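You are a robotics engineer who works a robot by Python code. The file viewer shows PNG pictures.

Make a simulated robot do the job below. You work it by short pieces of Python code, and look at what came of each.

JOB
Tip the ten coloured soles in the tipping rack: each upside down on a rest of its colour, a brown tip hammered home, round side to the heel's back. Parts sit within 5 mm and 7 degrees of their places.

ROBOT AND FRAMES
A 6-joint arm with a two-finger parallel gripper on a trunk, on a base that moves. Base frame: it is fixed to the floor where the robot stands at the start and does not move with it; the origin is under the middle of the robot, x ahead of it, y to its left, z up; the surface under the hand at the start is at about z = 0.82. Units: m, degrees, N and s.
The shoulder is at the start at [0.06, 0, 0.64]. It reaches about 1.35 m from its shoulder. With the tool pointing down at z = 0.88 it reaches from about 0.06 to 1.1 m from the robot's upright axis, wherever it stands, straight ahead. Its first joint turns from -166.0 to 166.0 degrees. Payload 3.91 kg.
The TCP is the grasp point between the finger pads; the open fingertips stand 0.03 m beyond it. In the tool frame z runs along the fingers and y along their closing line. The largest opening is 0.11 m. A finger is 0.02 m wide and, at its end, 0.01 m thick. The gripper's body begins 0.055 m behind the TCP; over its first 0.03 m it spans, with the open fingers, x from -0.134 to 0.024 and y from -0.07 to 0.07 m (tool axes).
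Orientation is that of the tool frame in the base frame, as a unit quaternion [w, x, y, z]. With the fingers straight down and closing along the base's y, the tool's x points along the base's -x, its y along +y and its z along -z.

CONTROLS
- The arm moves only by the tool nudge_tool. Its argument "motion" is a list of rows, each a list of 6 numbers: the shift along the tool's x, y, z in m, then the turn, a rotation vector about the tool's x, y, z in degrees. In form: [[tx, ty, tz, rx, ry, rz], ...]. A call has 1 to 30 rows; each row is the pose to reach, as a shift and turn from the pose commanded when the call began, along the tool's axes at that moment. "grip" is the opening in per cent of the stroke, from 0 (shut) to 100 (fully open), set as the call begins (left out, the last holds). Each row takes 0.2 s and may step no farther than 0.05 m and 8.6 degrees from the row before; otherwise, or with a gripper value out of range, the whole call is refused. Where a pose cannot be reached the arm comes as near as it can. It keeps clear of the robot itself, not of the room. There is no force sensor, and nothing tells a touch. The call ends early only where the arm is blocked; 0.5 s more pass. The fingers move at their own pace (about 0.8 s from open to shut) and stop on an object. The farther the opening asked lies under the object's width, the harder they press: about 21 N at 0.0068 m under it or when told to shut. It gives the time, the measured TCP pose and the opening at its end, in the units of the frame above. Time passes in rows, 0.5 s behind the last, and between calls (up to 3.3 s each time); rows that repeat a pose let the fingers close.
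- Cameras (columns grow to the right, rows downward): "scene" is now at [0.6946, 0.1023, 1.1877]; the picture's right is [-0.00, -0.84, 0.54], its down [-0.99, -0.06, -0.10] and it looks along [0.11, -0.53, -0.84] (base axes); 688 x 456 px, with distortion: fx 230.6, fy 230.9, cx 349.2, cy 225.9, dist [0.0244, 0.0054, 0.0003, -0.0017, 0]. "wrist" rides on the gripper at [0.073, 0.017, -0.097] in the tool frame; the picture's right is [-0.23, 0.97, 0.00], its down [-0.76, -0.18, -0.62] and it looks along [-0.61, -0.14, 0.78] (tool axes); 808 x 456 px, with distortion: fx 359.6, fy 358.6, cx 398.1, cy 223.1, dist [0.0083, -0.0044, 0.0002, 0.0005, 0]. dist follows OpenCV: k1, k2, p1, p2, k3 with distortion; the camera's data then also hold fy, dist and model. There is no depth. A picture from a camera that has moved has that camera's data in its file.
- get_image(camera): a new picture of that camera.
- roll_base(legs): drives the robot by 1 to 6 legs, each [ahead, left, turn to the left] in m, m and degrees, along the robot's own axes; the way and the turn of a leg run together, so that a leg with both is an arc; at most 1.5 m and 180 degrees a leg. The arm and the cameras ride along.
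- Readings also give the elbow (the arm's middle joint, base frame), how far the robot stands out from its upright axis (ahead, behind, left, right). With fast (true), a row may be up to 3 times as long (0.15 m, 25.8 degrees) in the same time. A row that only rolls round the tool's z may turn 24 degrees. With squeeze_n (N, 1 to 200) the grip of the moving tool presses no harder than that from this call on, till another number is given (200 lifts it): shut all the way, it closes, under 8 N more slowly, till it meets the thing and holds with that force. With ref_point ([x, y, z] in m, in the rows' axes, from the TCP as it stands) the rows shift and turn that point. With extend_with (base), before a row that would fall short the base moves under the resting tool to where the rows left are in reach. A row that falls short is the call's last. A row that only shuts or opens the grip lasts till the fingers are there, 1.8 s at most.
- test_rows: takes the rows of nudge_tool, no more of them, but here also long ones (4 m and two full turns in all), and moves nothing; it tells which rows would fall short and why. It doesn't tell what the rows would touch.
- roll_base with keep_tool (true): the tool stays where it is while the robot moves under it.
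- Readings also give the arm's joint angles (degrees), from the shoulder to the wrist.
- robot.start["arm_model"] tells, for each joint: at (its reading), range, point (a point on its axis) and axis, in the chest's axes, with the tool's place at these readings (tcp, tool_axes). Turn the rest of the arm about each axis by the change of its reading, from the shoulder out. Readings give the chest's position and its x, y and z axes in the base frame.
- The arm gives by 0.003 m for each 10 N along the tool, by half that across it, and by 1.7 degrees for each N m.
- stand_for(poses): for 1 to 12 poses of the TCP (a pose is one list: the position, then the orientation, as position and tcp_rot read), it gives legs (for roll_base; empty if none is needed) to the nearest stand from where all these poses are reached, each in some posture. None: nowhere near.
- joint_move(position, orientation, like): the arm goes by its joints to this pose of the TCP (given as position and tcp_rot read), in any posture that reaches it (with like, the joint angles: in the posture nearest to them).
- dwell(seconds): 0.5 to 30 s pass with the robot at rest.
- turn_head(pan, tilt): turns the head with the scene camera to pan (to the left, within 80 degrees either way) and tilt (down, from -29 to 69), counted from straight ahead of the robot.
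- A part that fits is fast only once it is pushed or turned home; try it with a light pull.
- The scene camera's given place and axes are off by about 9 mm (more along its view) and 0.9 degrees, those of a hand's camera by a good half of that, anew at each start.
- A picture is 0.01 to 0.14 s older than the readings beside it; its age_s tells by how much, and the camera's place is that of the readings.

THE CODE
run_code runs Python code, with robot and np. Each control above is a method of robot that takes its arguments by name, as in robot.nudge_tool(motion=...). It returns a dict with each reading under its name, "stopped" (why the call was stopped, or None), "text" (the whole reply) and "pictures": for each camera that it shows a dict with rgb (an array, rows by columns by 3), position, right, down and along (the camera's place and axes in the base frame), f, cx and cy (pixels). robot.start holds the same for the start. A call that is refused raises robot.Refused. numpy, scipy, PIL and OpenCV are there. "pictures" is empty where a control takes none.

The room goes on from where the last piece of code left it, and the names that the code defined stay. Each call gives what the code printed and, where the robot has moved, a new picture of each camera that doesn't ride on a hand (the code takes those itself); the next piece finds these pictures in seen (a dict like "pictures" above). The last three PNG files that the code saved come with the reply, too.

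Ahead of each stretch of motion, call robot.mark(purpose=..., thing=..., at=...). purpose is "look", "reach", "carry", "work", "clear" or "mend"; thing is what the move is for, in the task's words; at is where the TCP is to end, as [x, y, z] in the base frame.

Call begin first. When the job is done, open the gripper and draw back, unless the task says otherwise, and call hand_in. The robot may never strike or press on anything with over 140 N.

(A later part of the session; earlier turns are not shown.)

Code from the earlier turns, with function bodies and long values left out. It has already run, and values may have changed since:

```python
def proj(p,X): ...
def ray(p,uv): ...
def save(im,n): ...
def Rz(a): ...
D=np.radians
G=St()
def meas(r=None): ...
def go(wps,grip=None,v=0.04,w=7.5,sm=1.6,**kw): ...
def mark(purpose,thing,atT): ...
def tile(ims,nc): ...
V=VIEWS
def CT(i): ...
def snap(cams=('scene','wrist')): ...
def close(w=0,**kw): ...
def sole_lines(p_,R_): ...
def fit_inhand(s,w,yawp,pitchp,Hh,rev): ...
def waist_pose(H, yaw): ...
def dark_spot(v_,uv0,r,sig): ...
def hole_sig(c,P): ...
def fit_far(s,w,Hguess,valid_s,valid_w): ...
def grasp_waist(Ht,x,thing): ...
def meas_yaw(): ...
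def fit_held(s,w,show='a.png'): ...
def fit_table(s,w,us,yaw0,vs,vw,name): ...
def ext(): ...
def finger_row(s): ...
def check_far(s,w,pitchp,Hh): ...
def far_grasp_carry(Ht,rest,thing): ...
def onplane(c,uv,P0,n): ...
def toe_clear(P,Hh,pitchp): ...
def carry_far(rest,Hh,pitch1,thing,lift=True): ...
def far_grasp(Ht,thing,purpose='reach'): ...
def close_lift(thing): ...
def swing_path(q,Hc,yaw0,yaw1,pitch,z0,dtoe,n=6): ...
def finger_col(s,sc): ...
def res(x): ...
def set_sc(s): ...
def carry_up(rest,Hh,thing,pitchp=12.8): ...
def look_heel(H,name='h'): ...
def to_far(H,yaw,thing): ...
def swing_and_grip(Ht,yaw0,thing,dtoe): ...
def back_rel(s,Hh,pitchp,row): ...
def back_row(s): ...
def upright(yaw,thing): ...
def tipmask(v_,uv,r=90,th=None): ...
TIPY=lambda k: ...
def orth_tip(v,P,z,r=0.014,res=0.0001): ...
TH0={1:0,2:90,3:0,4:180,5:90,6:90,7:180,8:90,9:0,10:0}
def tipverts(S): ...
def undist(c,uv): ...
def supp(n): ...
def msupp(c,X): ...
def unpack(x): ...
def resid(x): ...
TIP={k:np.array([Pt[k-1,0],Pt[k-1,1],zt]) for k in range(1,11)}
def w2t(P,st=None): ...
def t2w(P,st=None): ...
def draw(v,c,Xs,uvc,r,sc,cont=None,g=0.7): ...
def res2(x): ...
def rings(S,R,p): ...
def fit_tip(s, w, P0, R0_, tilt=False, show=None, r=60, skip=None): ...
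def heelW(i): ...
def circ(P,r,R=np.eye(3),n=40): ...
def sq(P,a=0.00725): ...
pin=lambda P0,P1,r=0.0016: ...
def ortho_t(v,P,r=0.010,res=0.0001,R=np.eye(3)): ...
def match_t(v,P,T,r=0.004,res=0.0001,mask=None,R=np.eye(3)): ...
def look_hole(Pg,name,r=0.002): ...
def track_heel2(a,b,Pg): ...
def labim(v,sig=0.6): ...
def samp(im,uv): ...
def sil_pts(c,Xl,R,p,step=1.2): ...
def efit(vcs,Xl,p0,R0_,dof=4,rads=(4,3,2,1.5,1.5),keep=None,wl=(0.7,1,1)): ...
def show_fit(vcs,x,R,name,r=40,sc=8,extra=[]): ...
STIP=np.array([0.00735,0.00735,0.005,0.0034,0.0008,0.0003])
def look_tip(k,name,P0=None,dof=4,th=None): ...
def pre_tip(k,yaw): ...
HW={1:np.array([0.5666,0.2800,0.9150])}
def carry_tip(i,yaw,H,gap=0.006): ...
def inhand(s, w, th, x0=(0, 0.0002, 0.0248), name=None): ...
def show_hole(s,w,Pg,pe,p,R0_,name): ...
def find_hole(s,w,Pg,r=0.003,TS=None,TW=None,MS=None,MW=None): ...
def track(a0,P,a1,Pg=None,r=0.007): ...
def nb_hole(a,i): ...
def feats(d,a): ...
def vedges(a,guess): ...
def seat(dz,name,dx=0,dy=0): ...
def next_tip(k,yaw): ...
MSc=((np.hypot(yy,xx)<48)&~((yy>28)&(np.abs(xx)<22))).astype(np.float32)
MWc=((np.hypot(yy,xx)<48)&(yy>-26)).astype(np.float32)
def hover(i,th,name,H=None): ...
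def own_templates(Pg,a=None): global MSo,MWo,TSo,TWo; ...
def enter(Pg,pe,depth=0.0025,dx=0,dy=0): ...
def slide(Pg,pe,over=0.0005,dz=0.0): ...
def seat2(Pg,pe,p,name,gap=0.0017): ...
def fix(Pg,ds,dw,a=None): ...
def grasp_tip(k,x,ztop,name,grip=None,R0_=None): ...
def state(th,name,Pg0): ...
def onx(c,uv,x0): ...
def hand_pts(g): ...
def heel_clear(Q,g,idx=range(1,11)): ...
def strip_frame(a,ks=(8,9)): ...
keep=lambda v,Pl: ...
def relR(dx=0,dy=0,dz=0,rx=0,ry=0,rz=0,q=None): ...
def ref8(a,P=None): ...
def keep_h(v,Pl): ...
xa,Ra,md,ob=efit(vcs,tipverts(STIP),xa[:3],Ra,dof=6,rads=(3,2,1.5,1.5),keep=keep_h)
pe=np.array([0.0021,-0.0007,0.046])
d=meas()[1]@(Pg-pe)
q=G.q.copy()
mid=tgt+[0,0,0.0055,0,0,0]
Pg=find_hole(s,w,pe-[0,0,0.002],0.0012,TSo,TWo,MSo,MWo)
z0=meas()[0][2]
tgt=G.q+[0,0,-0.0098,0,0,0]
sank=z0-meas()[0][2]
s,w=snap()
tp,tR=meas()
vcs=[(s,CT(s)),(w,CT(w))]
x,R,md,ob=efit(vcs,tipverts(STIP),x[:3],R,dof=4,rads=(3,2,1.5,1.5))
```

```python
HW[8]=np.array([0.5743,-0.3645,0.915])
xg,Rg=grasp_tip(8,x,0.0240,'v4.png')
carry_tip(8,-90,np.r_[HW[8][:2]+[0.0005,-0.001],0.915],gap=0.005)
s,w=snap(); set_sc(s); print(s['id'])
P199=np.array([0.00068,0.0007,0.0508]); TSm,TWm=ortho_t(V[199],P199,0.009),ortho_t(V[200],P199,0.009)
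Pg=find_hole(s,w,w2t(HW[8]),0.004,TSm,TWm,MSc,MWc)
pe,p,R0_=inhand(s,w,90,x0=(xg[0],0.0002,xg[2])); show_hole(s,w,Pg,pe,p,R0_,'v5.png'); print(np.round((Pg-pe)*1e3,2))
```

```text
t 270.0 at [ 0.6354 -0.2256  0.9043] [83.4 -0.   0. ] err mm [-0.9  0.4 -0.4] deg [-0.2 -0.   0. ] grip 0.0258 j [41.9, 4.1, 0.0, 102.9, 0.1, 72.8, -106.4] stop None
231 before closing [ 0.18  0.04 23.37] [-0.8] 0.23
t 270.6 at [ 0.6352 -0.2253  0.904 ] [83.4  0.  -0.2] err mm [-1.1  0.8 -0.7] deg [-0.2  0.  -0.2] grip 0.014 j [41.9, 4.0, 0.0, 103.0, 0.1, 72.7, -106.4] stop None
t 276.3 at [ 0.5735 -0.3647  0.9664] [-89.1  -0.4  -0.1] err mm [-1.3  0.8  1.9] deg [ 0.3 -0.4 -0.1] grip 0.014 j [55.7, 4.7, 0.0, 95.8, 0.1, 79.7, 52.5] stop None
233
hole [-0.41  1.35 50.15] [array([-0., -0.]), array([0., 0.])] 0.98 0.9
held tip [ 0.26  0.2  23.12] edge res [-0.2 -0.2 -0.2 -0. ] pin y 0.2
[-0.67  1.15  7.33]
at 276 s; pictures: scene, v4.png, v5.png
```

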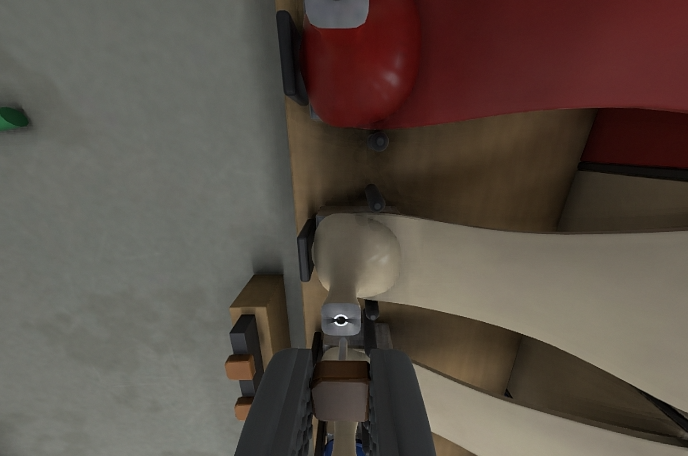

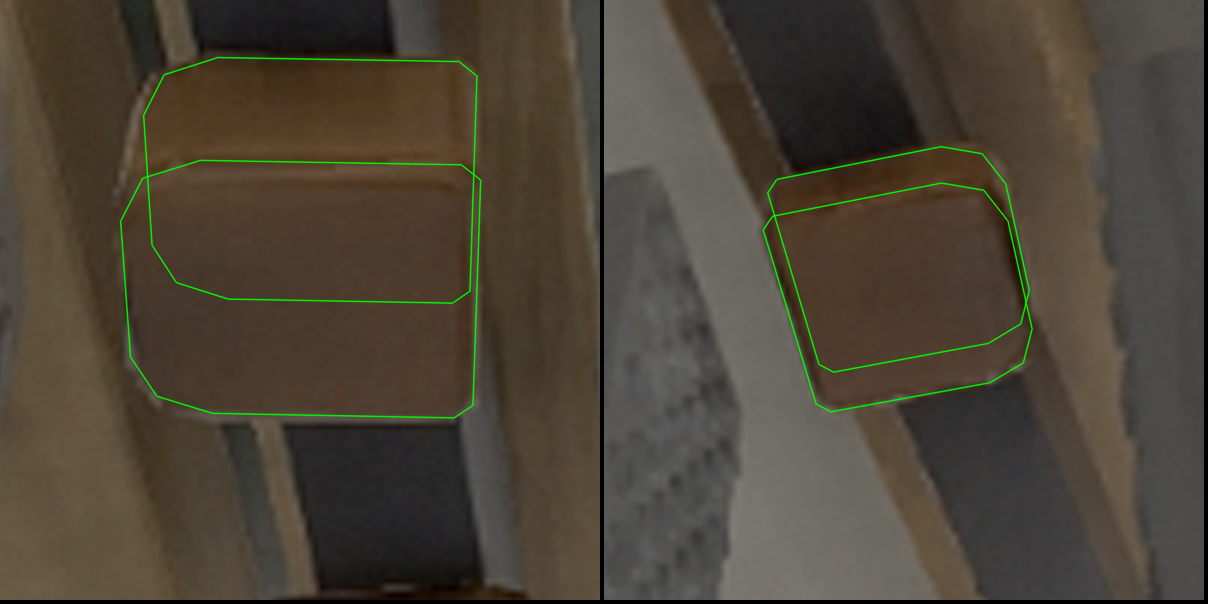

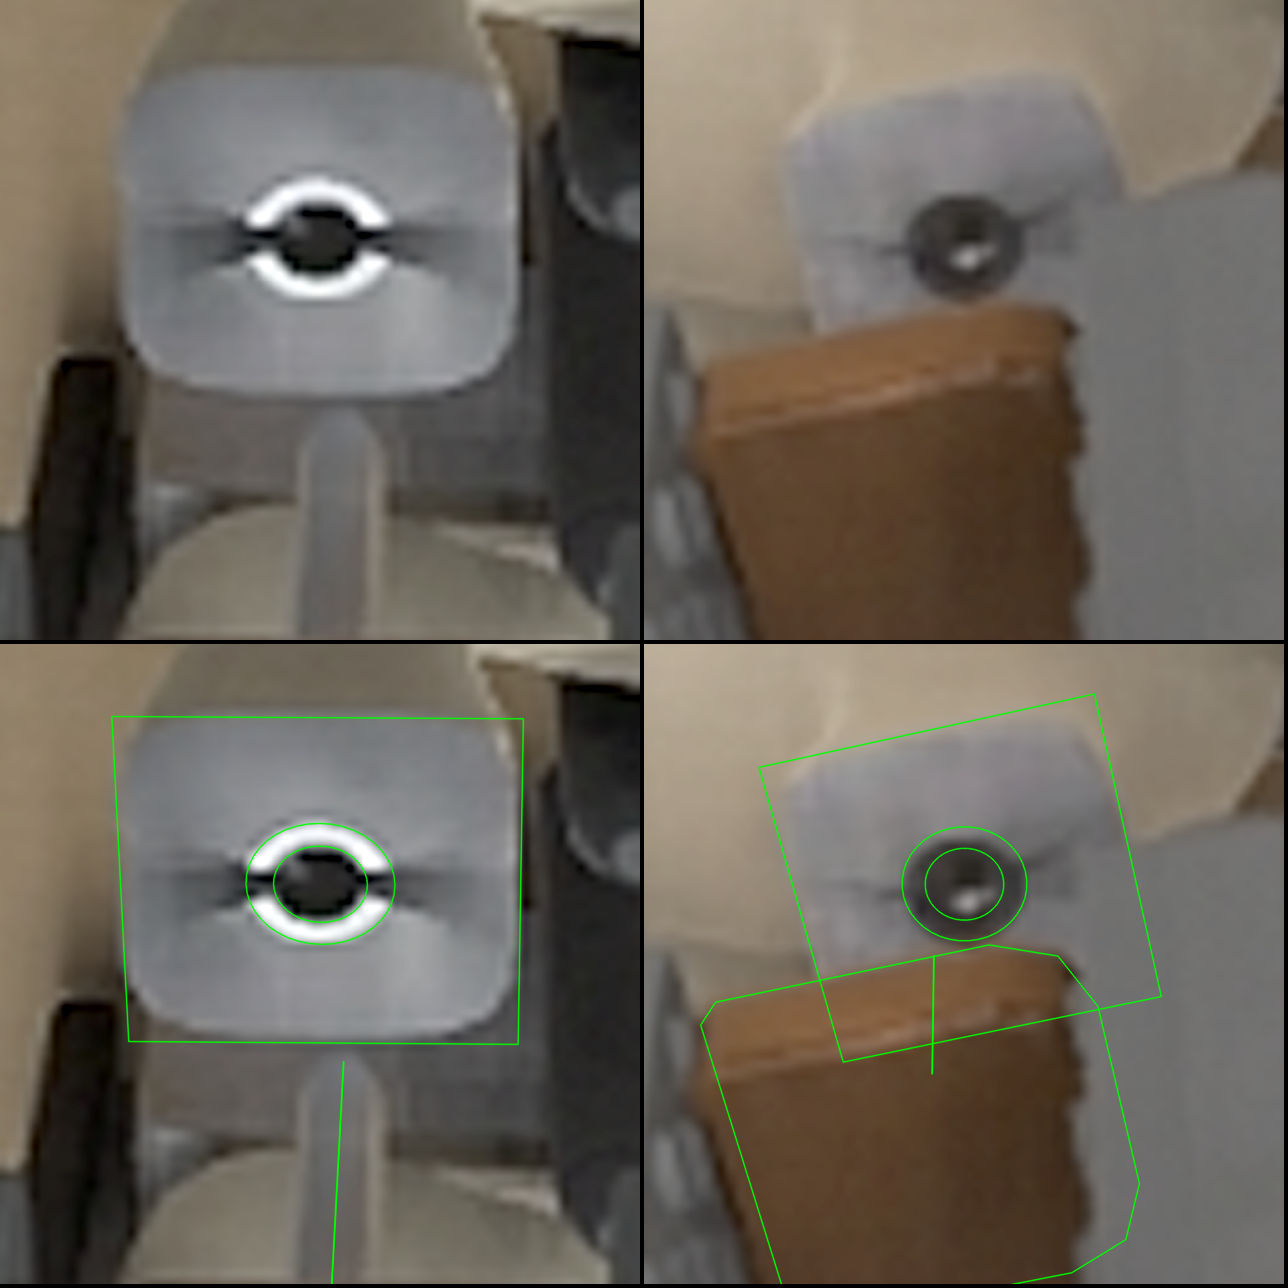

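```python
HW[8]=t2w(Pg); own_templates(Pg); enter(Pg,pe)
Pg,pe,p=state(90,'v6.png',pe-[0,0,0.0012])
```

```text
t 277.5 at [ 0.576  -0.3632  0.955 ] [-89.1  -0.3  -0.2] err mm [0.1 2.9 0.3] deg [ 0.3 -0.3 -0.2] grip 0.014 j [55.6, 5.0, 0.0, 96.5, 0.1, 78.6, 52.5] stop None
sank 11.4 of 9.8
235
hole [ 0.21 -0.14 40.21] [array([-0.3, -0.1]), array([-0.2,  0. ])] 0.81 0.9
held tip [ 0.17  0.2  23.03] edge res [-0.2 -0.2 -0.2 -0.2] pin y -0.05
hole - pin [ 0.04 -0.09 -2.53]
at 278 s; pictures: scene, v6.png
```

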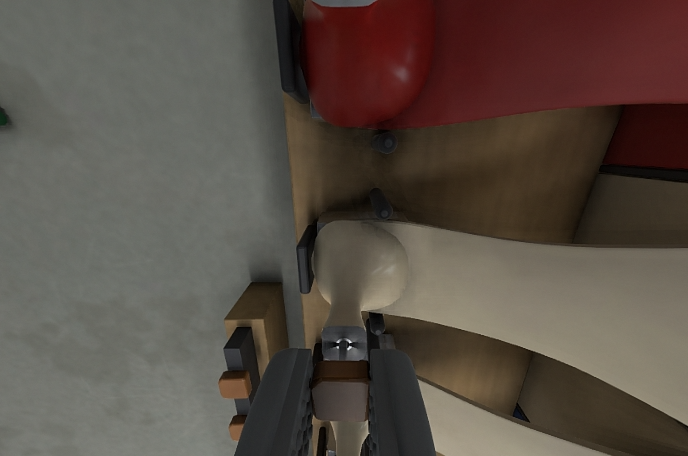

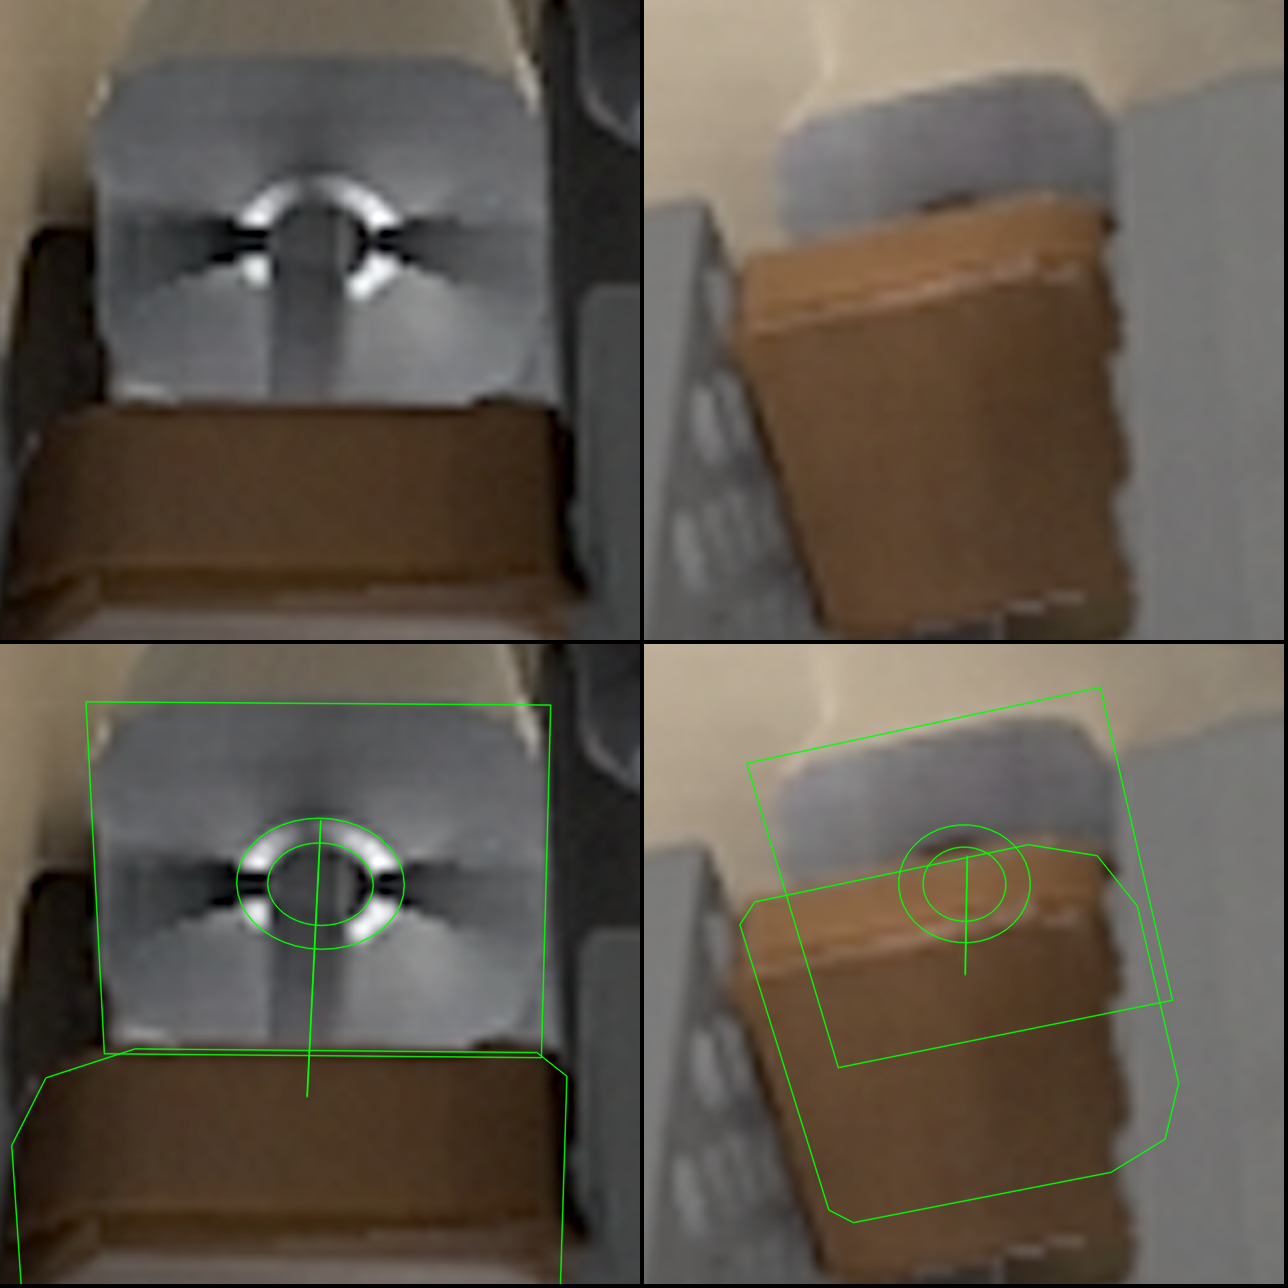

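```python
seat2(Pg,pe,p,'v7.png',gap=0.0013)
def look_tip(k,name):
    s,w=snap(); set_sc(s); tp,tR=meas(); vcs=[(s,CT(s)),(w,CT(w))]
    x,R,md,ob=efit(vcs,tipverts(STIP),w2t(TIP[k]),tR.T@Rz(D(TH0[k]+0.6)),dof=3,rads=(8,6,4,3,2))
    x,R,md,ob=efit(vcs,tipverts(STIP),x[:3],R,dof=4,rads=(3,2,1.5,1.5)); print(s['id'],np.round(x[:3]*1e3,2),round(x[3],1),round(md,2))
    save(tile([draw(v,c,Xs,proj(c,x[:3]),36,7) for Xs in ([],rings(STIP,R,x[:3])[1:]) for v,c in vcs],2),name); return x,R
next_tip(9,-90)
x,R=look_tip(9,'v8.png')
```

```text
t 278.5 at [ 0.5745 -0.3653  0.9462] [-89.1  -0.3  -0.2] err mm [-1.4  0.9  0.7] deg [ 0.3 -0.3 -0.2] grip 0.014 j [55.7, 5.1, 0.0, 97.3, 0.1, 77.8, 52.5] stop None
sank 8.8 of 9.2
t 281.0 at [ 0.6357 -0.2592  0.9251] [-89.6  -0.    0. ] err mm [-1.   1.2 -0. ] deg [-0.2 -0.   0. ] grip 0.0258 j [44.8, 5.0, 0.0, 99.7, 0.0, 75.2, 63.8] stop None
239 [-0.82  1.33 43.23] 0.3 0.18
at 281 s; pictures: scene, v7.png, v8.png
```

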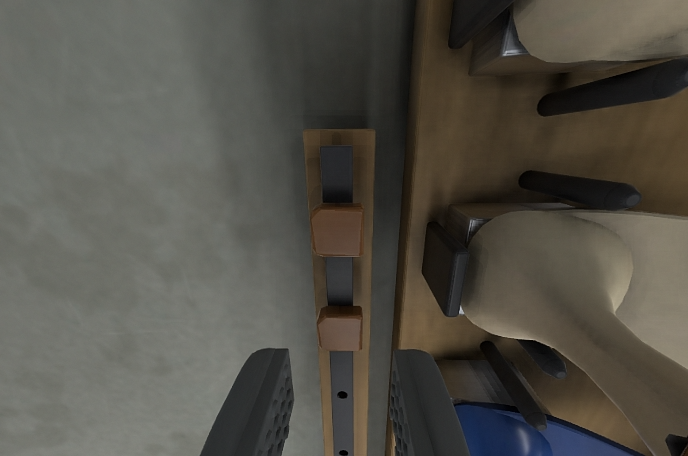

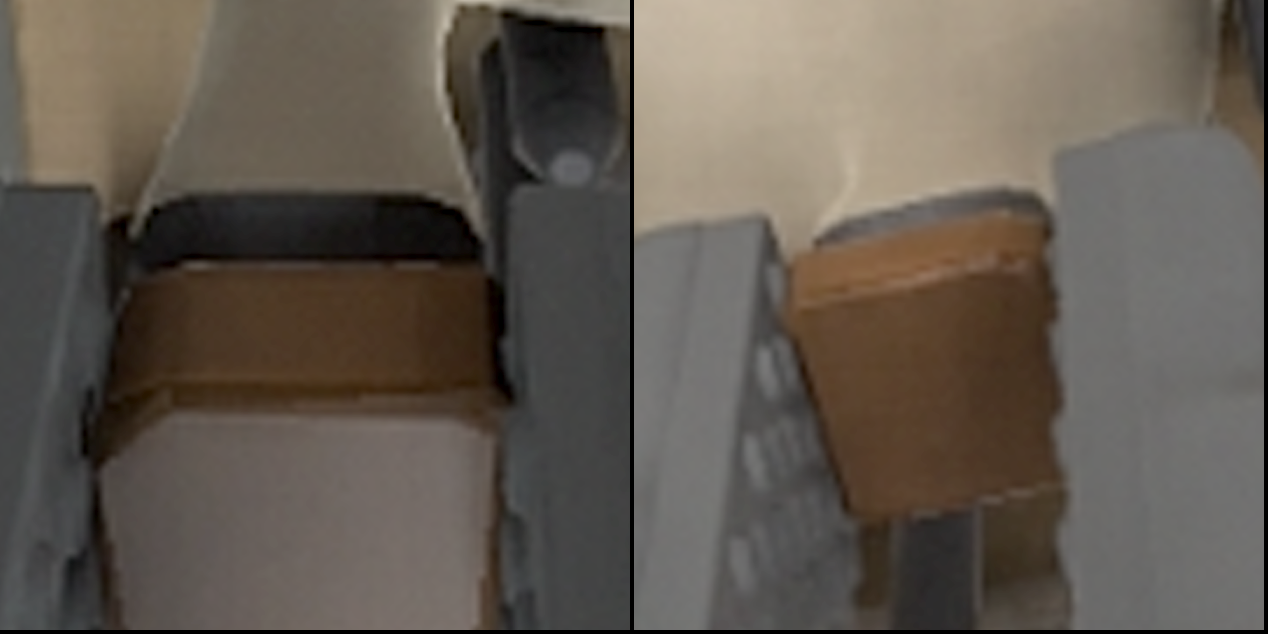

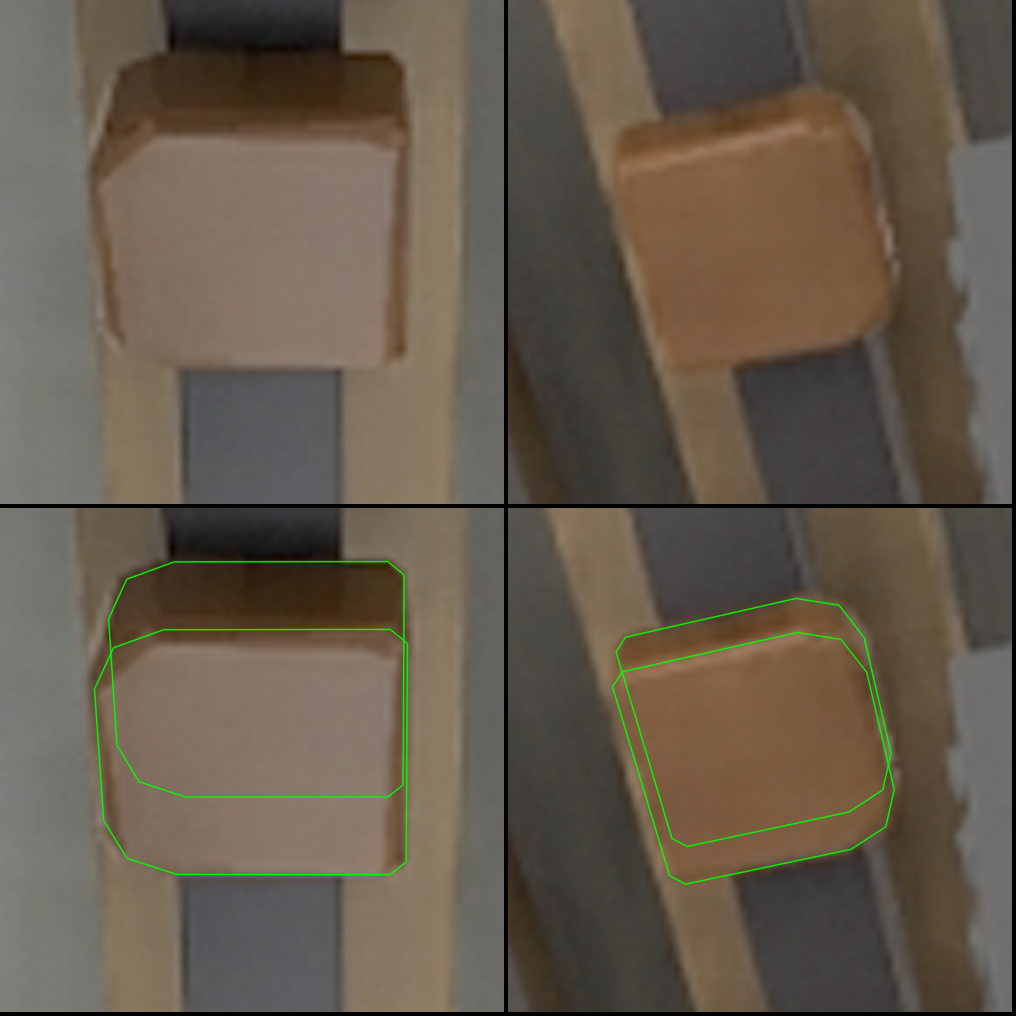

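```python
HW[9]=np.array([0.5758,-0.4562,0.915])
xg,Rg=grasp_tip(9,x,0.0243,'v9.png')
carry_tip(9,-90,np.r_[HW[9][:2]+[0.0008,-0.001],0.915],gap=0.004)
s,w=snap(); set_sc(s); print(s['id'])
Pg=find_hole(s,w,w2t(HW[9]),0.004,TSm,TWm,MSc,MWc)
pe,p,R0_=inhand(s,w,90,x0=(xg[0],0.0002,xg[2])); show_hole(s,w,Pg,pe,p,R0_,'v10.png'); print(np.round((Pg-pe)*1e3,2))
```

```text
t 282.0 at [ 0.6372 -0.2615  0.9053] [-89.6  -0.    0. ] err mm [-0.6 -0.3 -0.9] deg [-0.2 -0.   0. ] grip 0.0258 j [44.9, 5.5, 0.0, 101.1, 0.1, 73.2, 63.7] stop None
241 before closing [ 0.71  0.46 24.3 ] [0.] 0.21
t 282.5 at [ 0.6373 -0.2611  0.9051] [-89.6  -0.1  -0.2] err mm [-0.5  0.1 -1.1] deg [-0.2 -0.1 -0.2] grip 0.0142 j [44.9, 5.5, 0.0, 101.1, 0.1, 73.3, 63.7] stop None
t 285.0 at [ 0.5748 -0.4581  0.9624] [-89.6  -0.1  -0.2] err mm [-1.8 -0.9 -1.1] deg [-0.2 -0.1 -0.2] grip 0.0141 j [61.7, 10.5, 0.0, 88.9, 0.0, 80.5, 46.9] stop None
243
hole [ 1.38  0.19 47.69] [array([-0., -0.]), array([0., 0.])] 0.98 0.96
held tip [ 0.93  0.2  24.17] edge res [-0.6 -0.3 -0.3 -0.2] pin y 0.2
[ 0.45 -0.01  3.82]
at 285 s; pictures: scene, v9.png, v10.png
```

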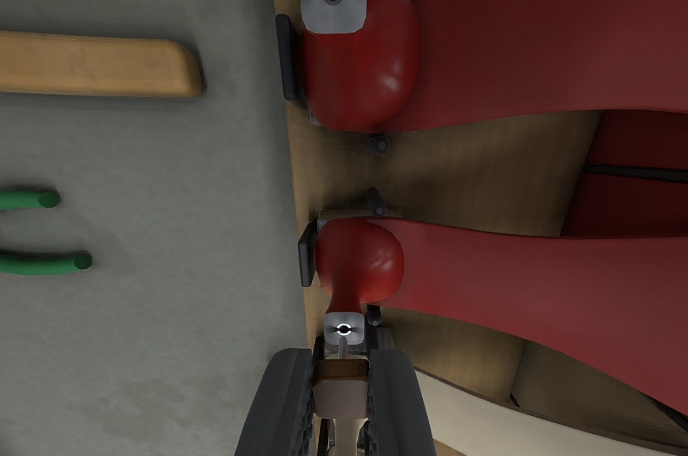

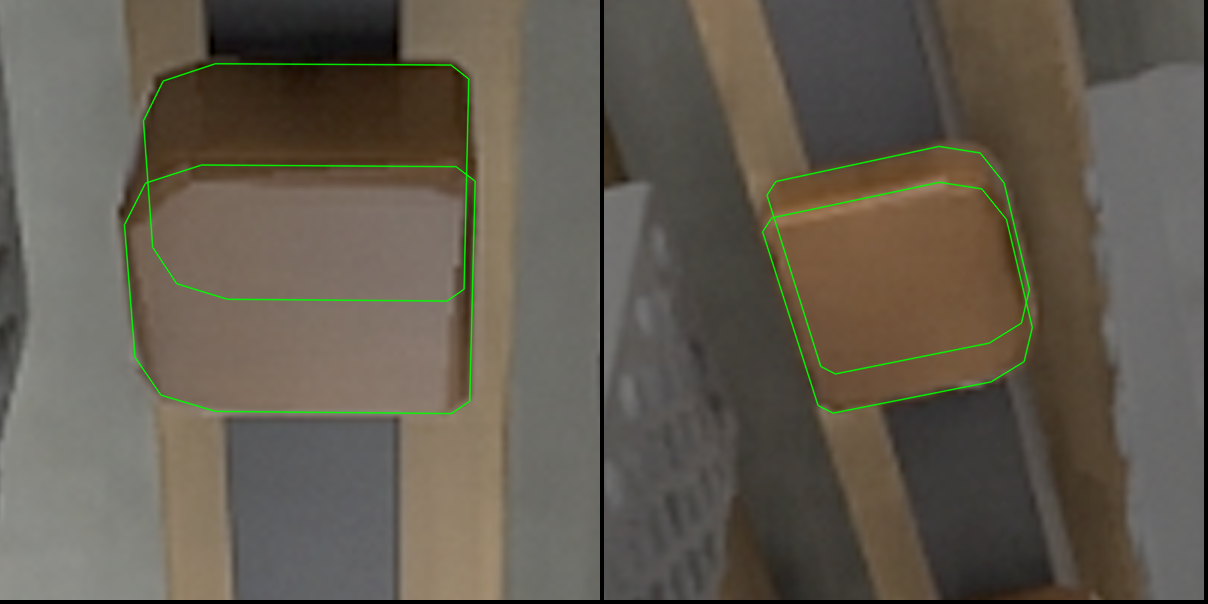

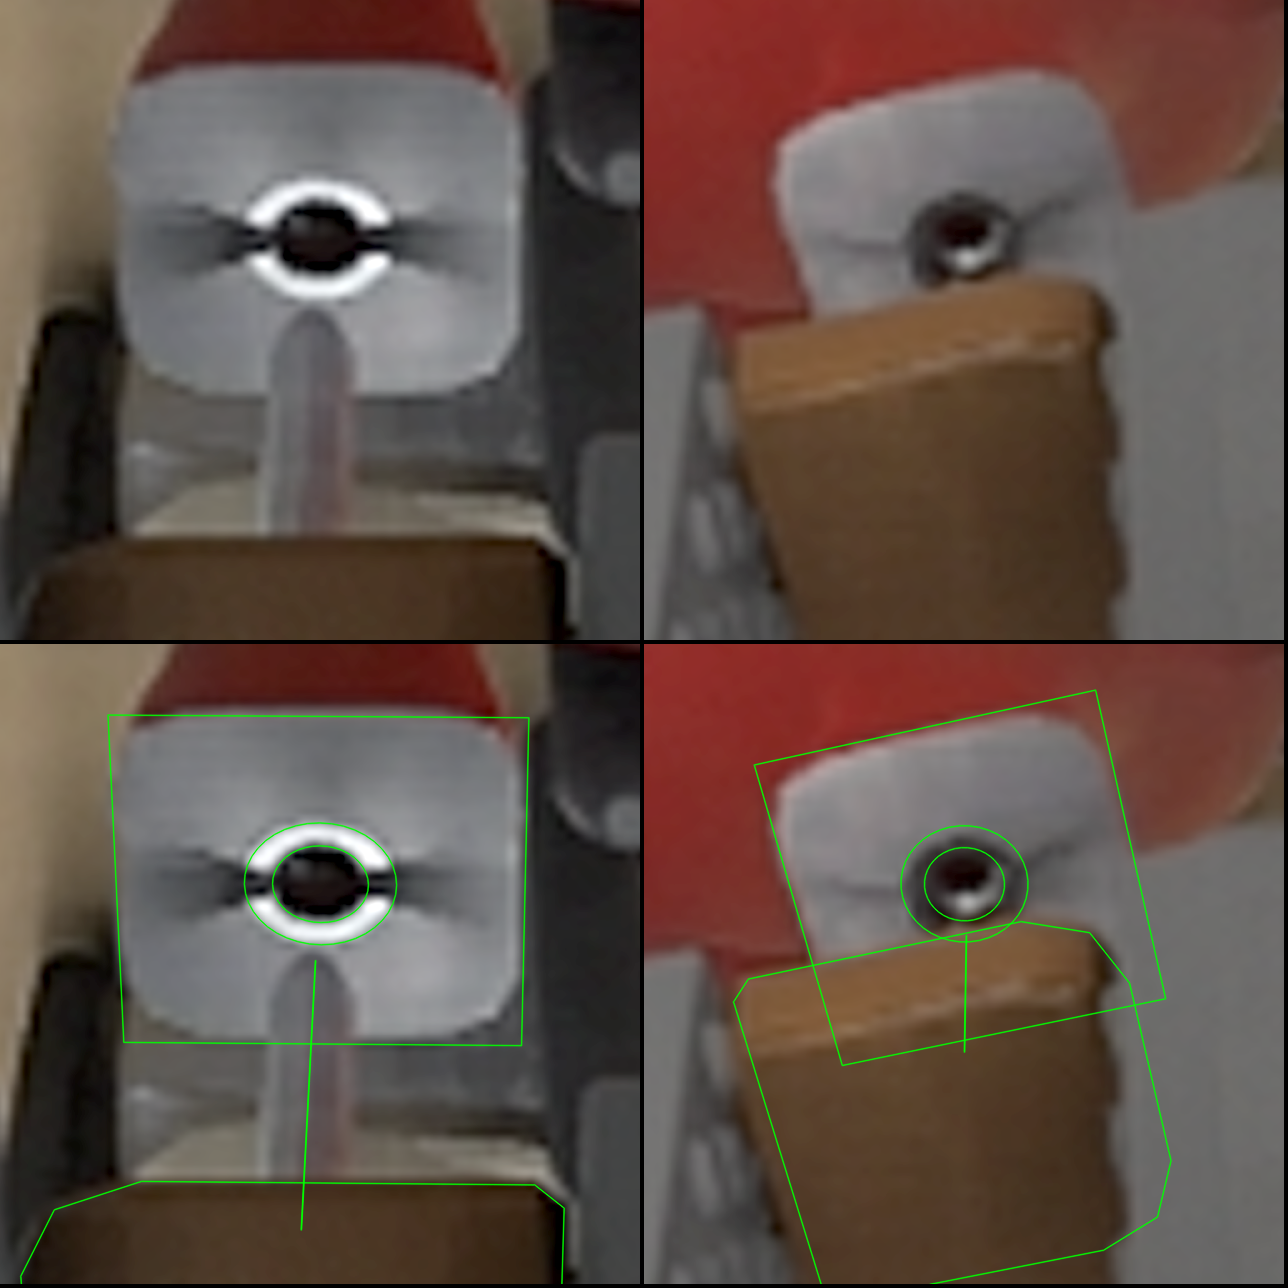

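```python
HW[9]=t2w(Pg); own_templates(Pg); enter(Pg,pe)
Pg,pe,p=state(90,'v11.png',pe-[0,0,0.0012])
```

```text
t 286.1 at [ 0.5773 -0.4571  0.9568] [-89.6  -0.1  -0.2] err mm [ 0.7 -0.3 -0.4] deg [-0.2 -0.1 -0.2] grip 0.0141 j [61.6, 10.5, 0.0, 89.5, 0.0, 79.9, 47.0] stop None
sank 5.6 of 6.3
245
hole [ 0.81  0.05 41.49] [array([0.1, 0. ]), array([ 0.1, -0. ])] 0.93 0.95
held tip [ 0.9   0.2  24.11] edge res [-0.5 -0.4 -0.1 -0.2] pin y 0.15
hole - pin [-0.09 -0.1  -2.32]
at 286 s; pictures: scene, v11.png
```

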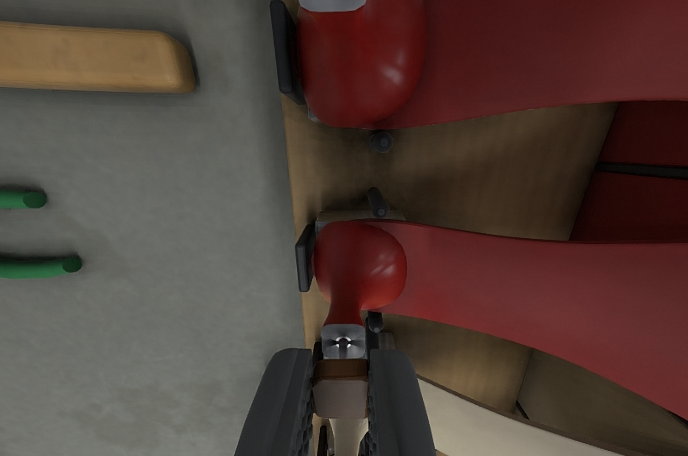

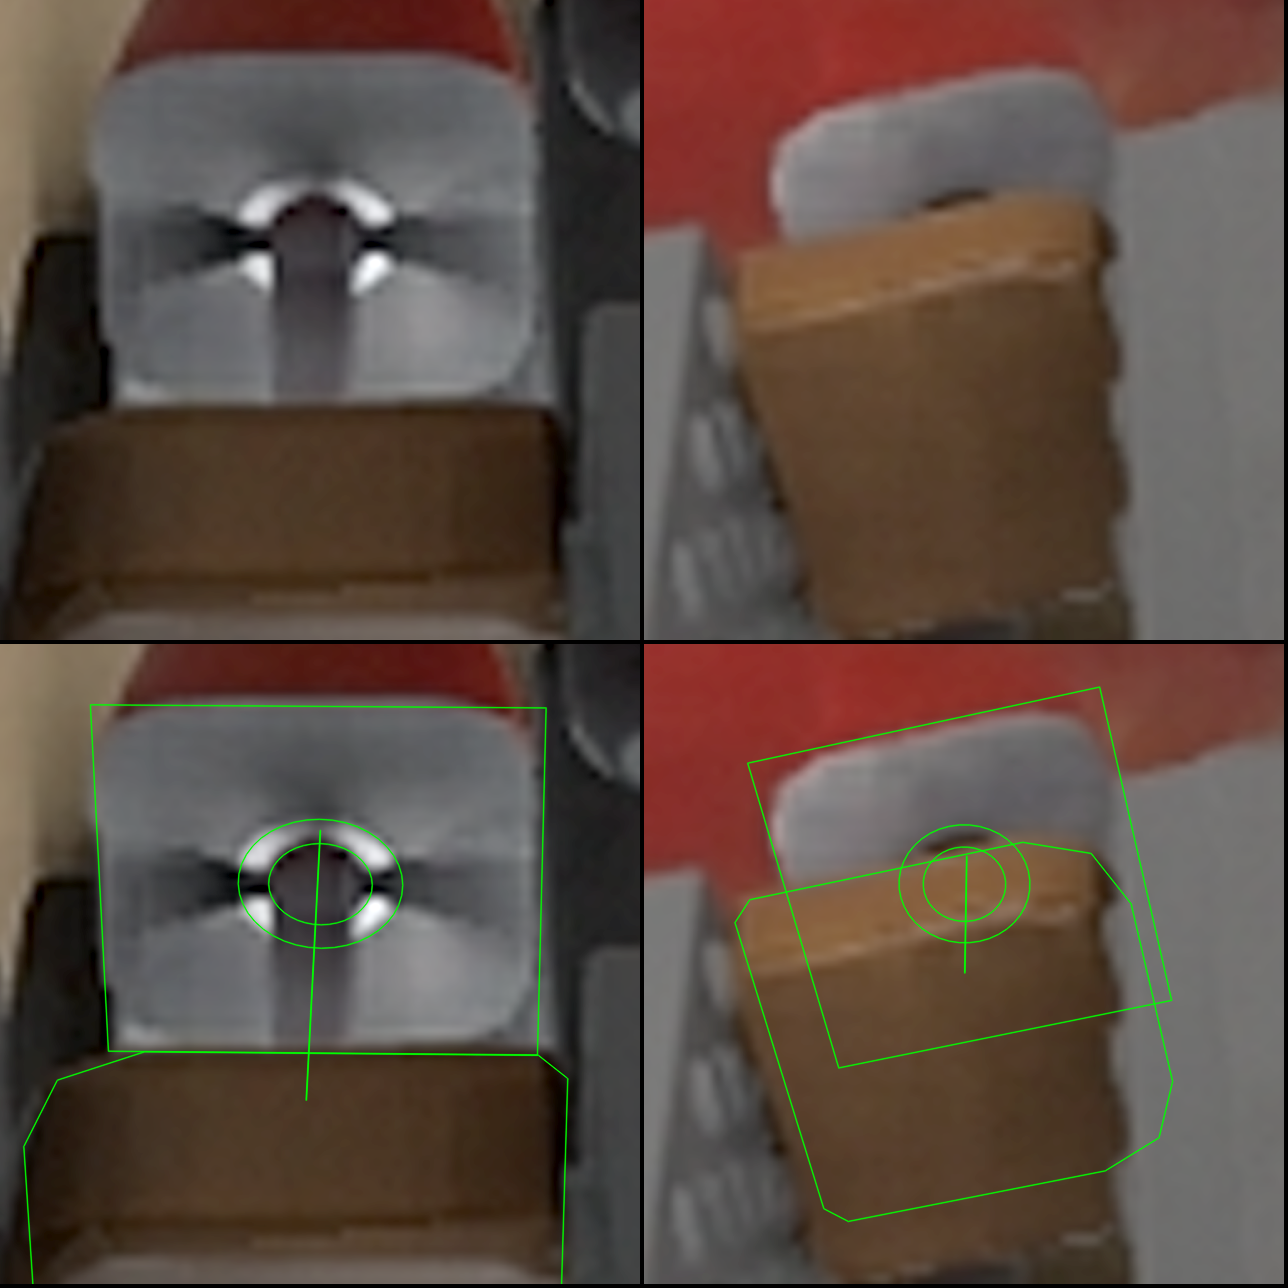

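```python
c=CT(243); uv=dark_spot(V[243],np.array([333.,1.]),3,2); d=ray(c,np.array([333.,0.5]))[0]; HW[10]=t2w(c['position']+d*(0.0477-c['position'][2])/d[2],V[243]['st']); print(HW[9],HW[10])
seat2(Pg,pe,p,'v12.png',gap=0.0013)
next_tip(10,-90)
x,R=look_tip(10,'v13.png')
```

```text
[ 0.5748 -0.4566  0.9147] [ 0.5765 -0.5475  0.9145]
t 287.0 at [ 0.576  -0.455   0.9464] [-89.6   0.   -0.2] err mm [-0.5  1.9 -0.3] deg [-0.2  0.  -0.2] grip 0.0141 j [61.5, 10.6, 0.0, 90.4, 0.0, 78.9, 47.1] stop None
sank 10.4 of 10.5
t 289.7 at [ 0.6377 -0.2951  0.9263] [-89.6  -0.1  -0.3] err mm [0.6 1.4 1.2] deg [-0.2 -0.1 -0.3] grip 0.026 j [47.5, 6.6, 0.0, 97.5, 0.0, 75.8, 61.1] stop None
249 [-1.5   1.07 45.51] 0.6 0.2
at 290 s; pictures: scene, v12.png, v13.png
```

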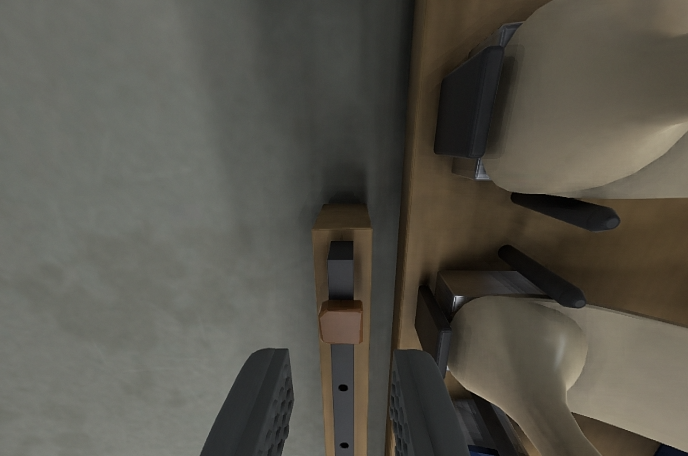

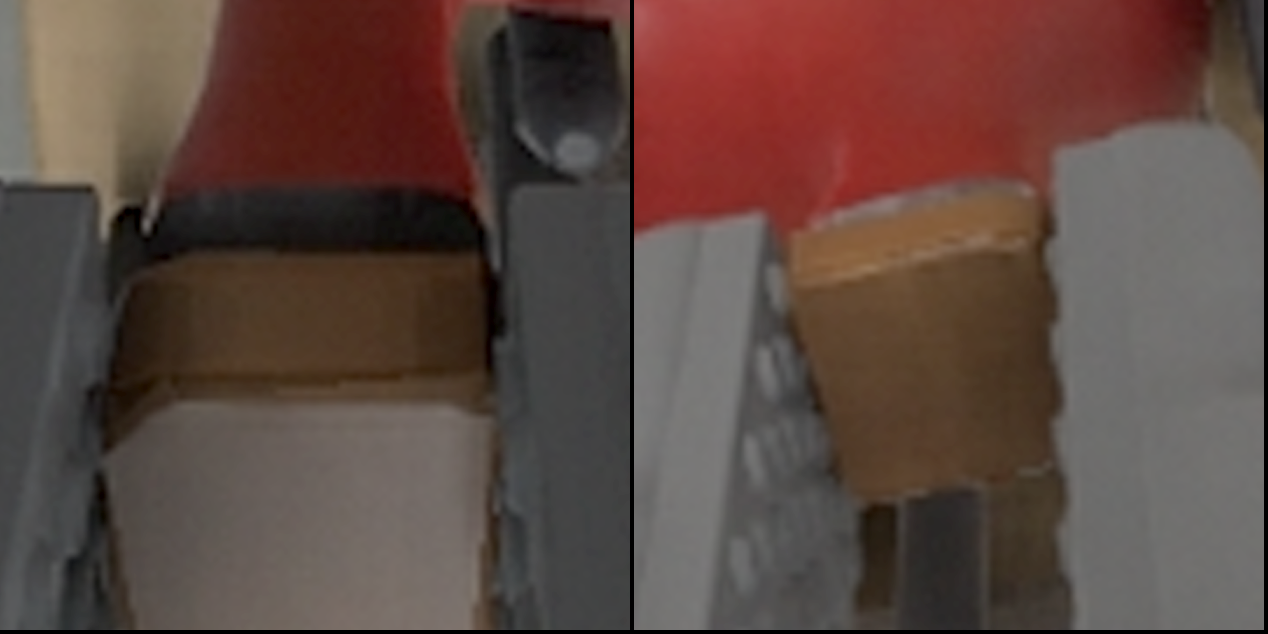

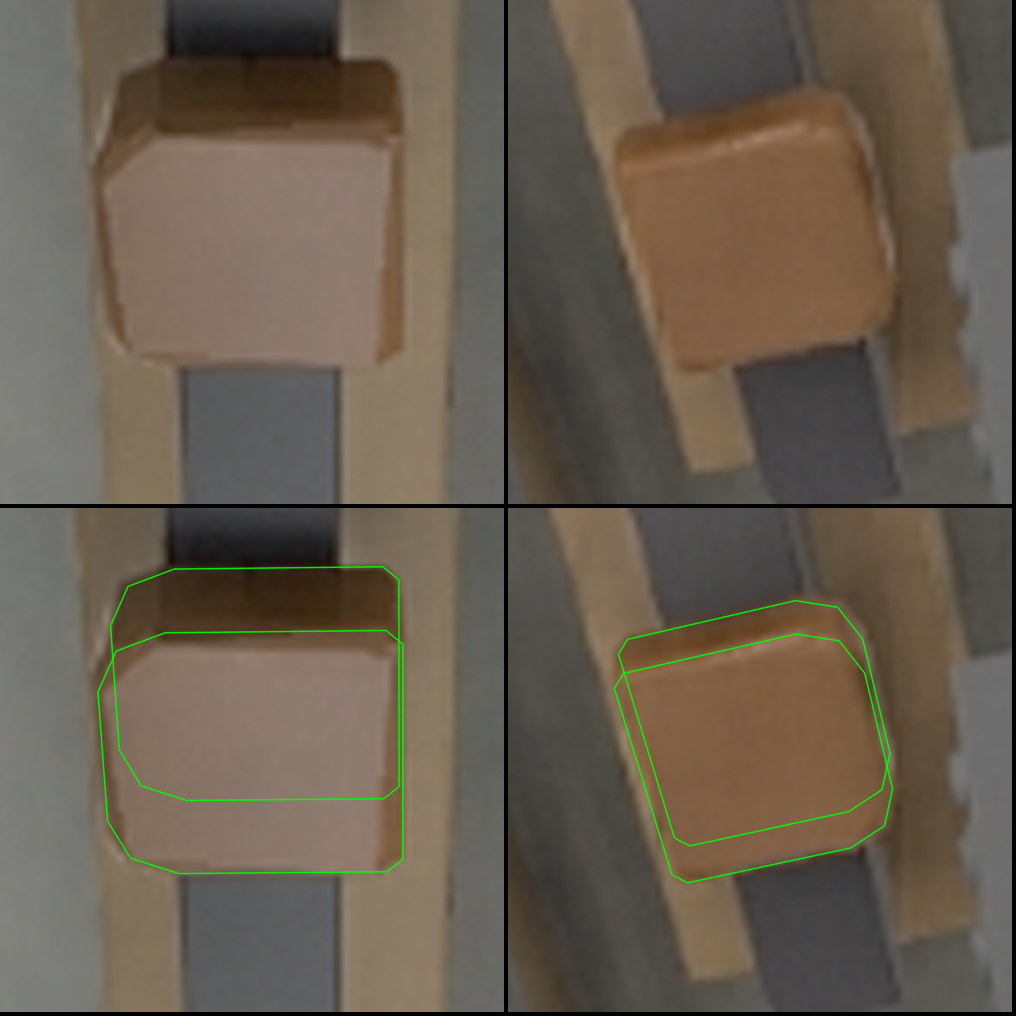

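```python
xg,Rg=grasp_tip(10,x,0.0243,'v14.png')
carry_tip(10,-90,np.r_[HW[10][:2]+[0.001,-0.0008],0.915],gap=0.0045)
s,w=snap(); set_sc(s); print(s['id'])
Pg=find_hole(s,w,w2t(HW[10]),0.004,TSm,TWm,MSc,MWc)
pe,p,R0_=inhand(s,w,90,x0=(xg[0],0.0002,xg[2])); show_hole(s,w,Pg,pe,p,R0_,'v15.png'); print(np.round((Pg-pe)*1e3,2))
```

```text
t 290.7 at [ 0.6378 -0.2964  0.9051] [-89.6  -0.2  -0.1] err mm [-0.1  1.6  1.2] deg [-0.2 -0.2 -0.1] grip 0.026 j [47.6, 7.2, 0.0, 99.3, 0.1, 73.5, 61.0] stop None
251 before closing [ 0.35  0.01 22.39] [-0.3] 0.21
Traceback (most recent call last):
  File "code143", line 1, in <module>
    xg,Rg=grasp_tip(10,x,0.0243,'v14.png')
          ~~~~~~~~~^^^^^^^^^^^^^^^^^^^^^^^
  File "code120", line 7, in grasp_tip
    assert abs(x[1])<0.0016 and abs(x[0])<0.0025 and abs(x[2]-ztop)<0.0016
           ^^^^^^^^^^^^^^^^^^^^^^^^^^^^^^^^^^^^^^^^^^^^^^^^^^^^^^^^^^^^^^^
AssertionError
at 291 s; pictures: scene, v14.png
```

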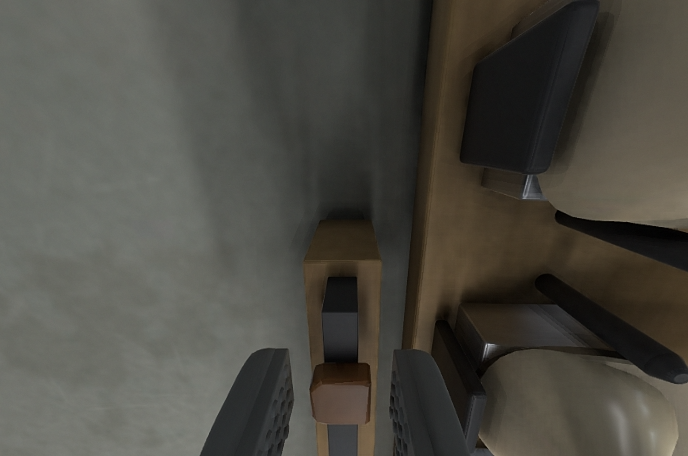

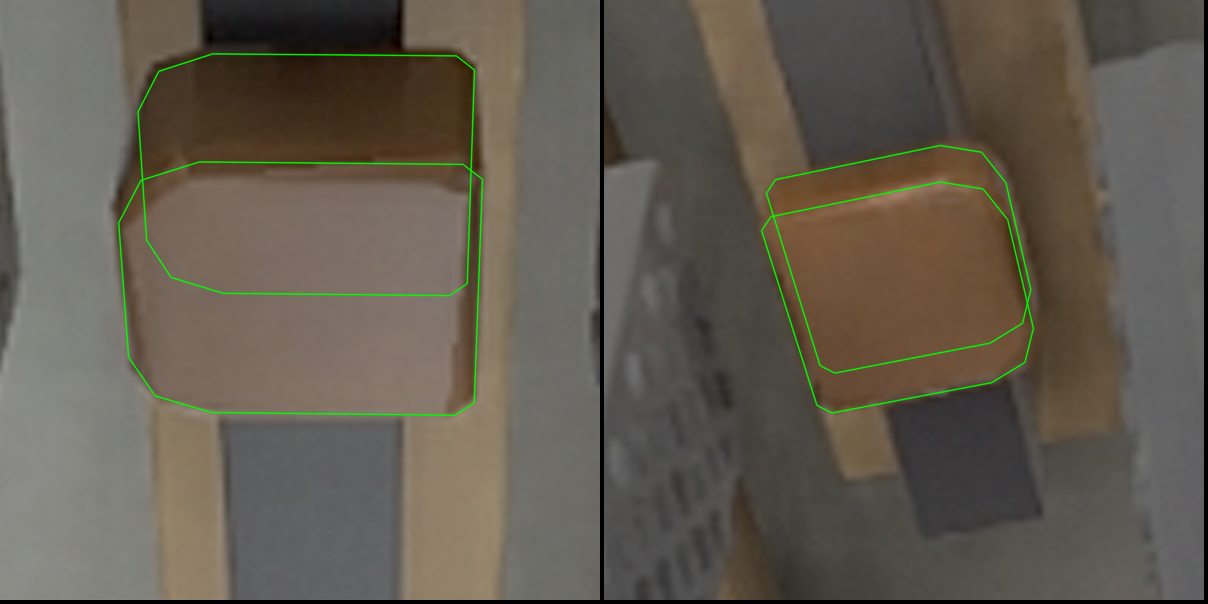

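```python
xg=np.array([0.00035,0,0.0224,0]); close(); assert 0.0125<G.last['grip_width']<0.0155
carry_tip(10,-90,np.r_[HW[10][:2]+[0.001,-0.0008],0.915],gap=0.003)
s,w=snap(); set_sc(s); print(s['id'])
Pg=find_hole(s,w,w2t(HW[10]),0.004,TSm,TWm,MSc,MWc)
pe,p,R0_=inhand(s,w,90,x0=(xg[0],0.0002,xg[2])); show_hole(s,w,Pg,pe,p,R0_,'v15.png'); print(np.round((Pg-pe)*1e3,2))
```

```text
t 291.3 at [ 0.6378 -0.2961  0.9049] [-89.6  -0.2  -0.3] err mm [-0.1  1.9  1. ] deg [-0.2 -0.2 -0.3] grip 0.0143 j [47.6, 7.2, 0.0, 99.3, 0.0, 73.6, 61.0] stop None
t 293.9 at [ 0.5779 -0.5476  0.963 ] [-89.6  -0.2  -0.3] err mm [0.3 0.7 0.5] deg [-0.2 -0.2 -0.3] grip 0.0143 j [66.5, 17.1, 0.0, 80.0, 0.0, 82.9, 42.1] stop None
253
hole [ 0.18 -0.54 48.02] [array([-0., -0.]), array([0., 0.])] 0.98 0.95
held tip [ 0.44  0.2  22.12] edge res [-0.3 -1.  -0.1  0.1] pin y -0.05
[-0.26 -0.49  6.2 ]
at 294 s; pictures: scene, v15.png
```

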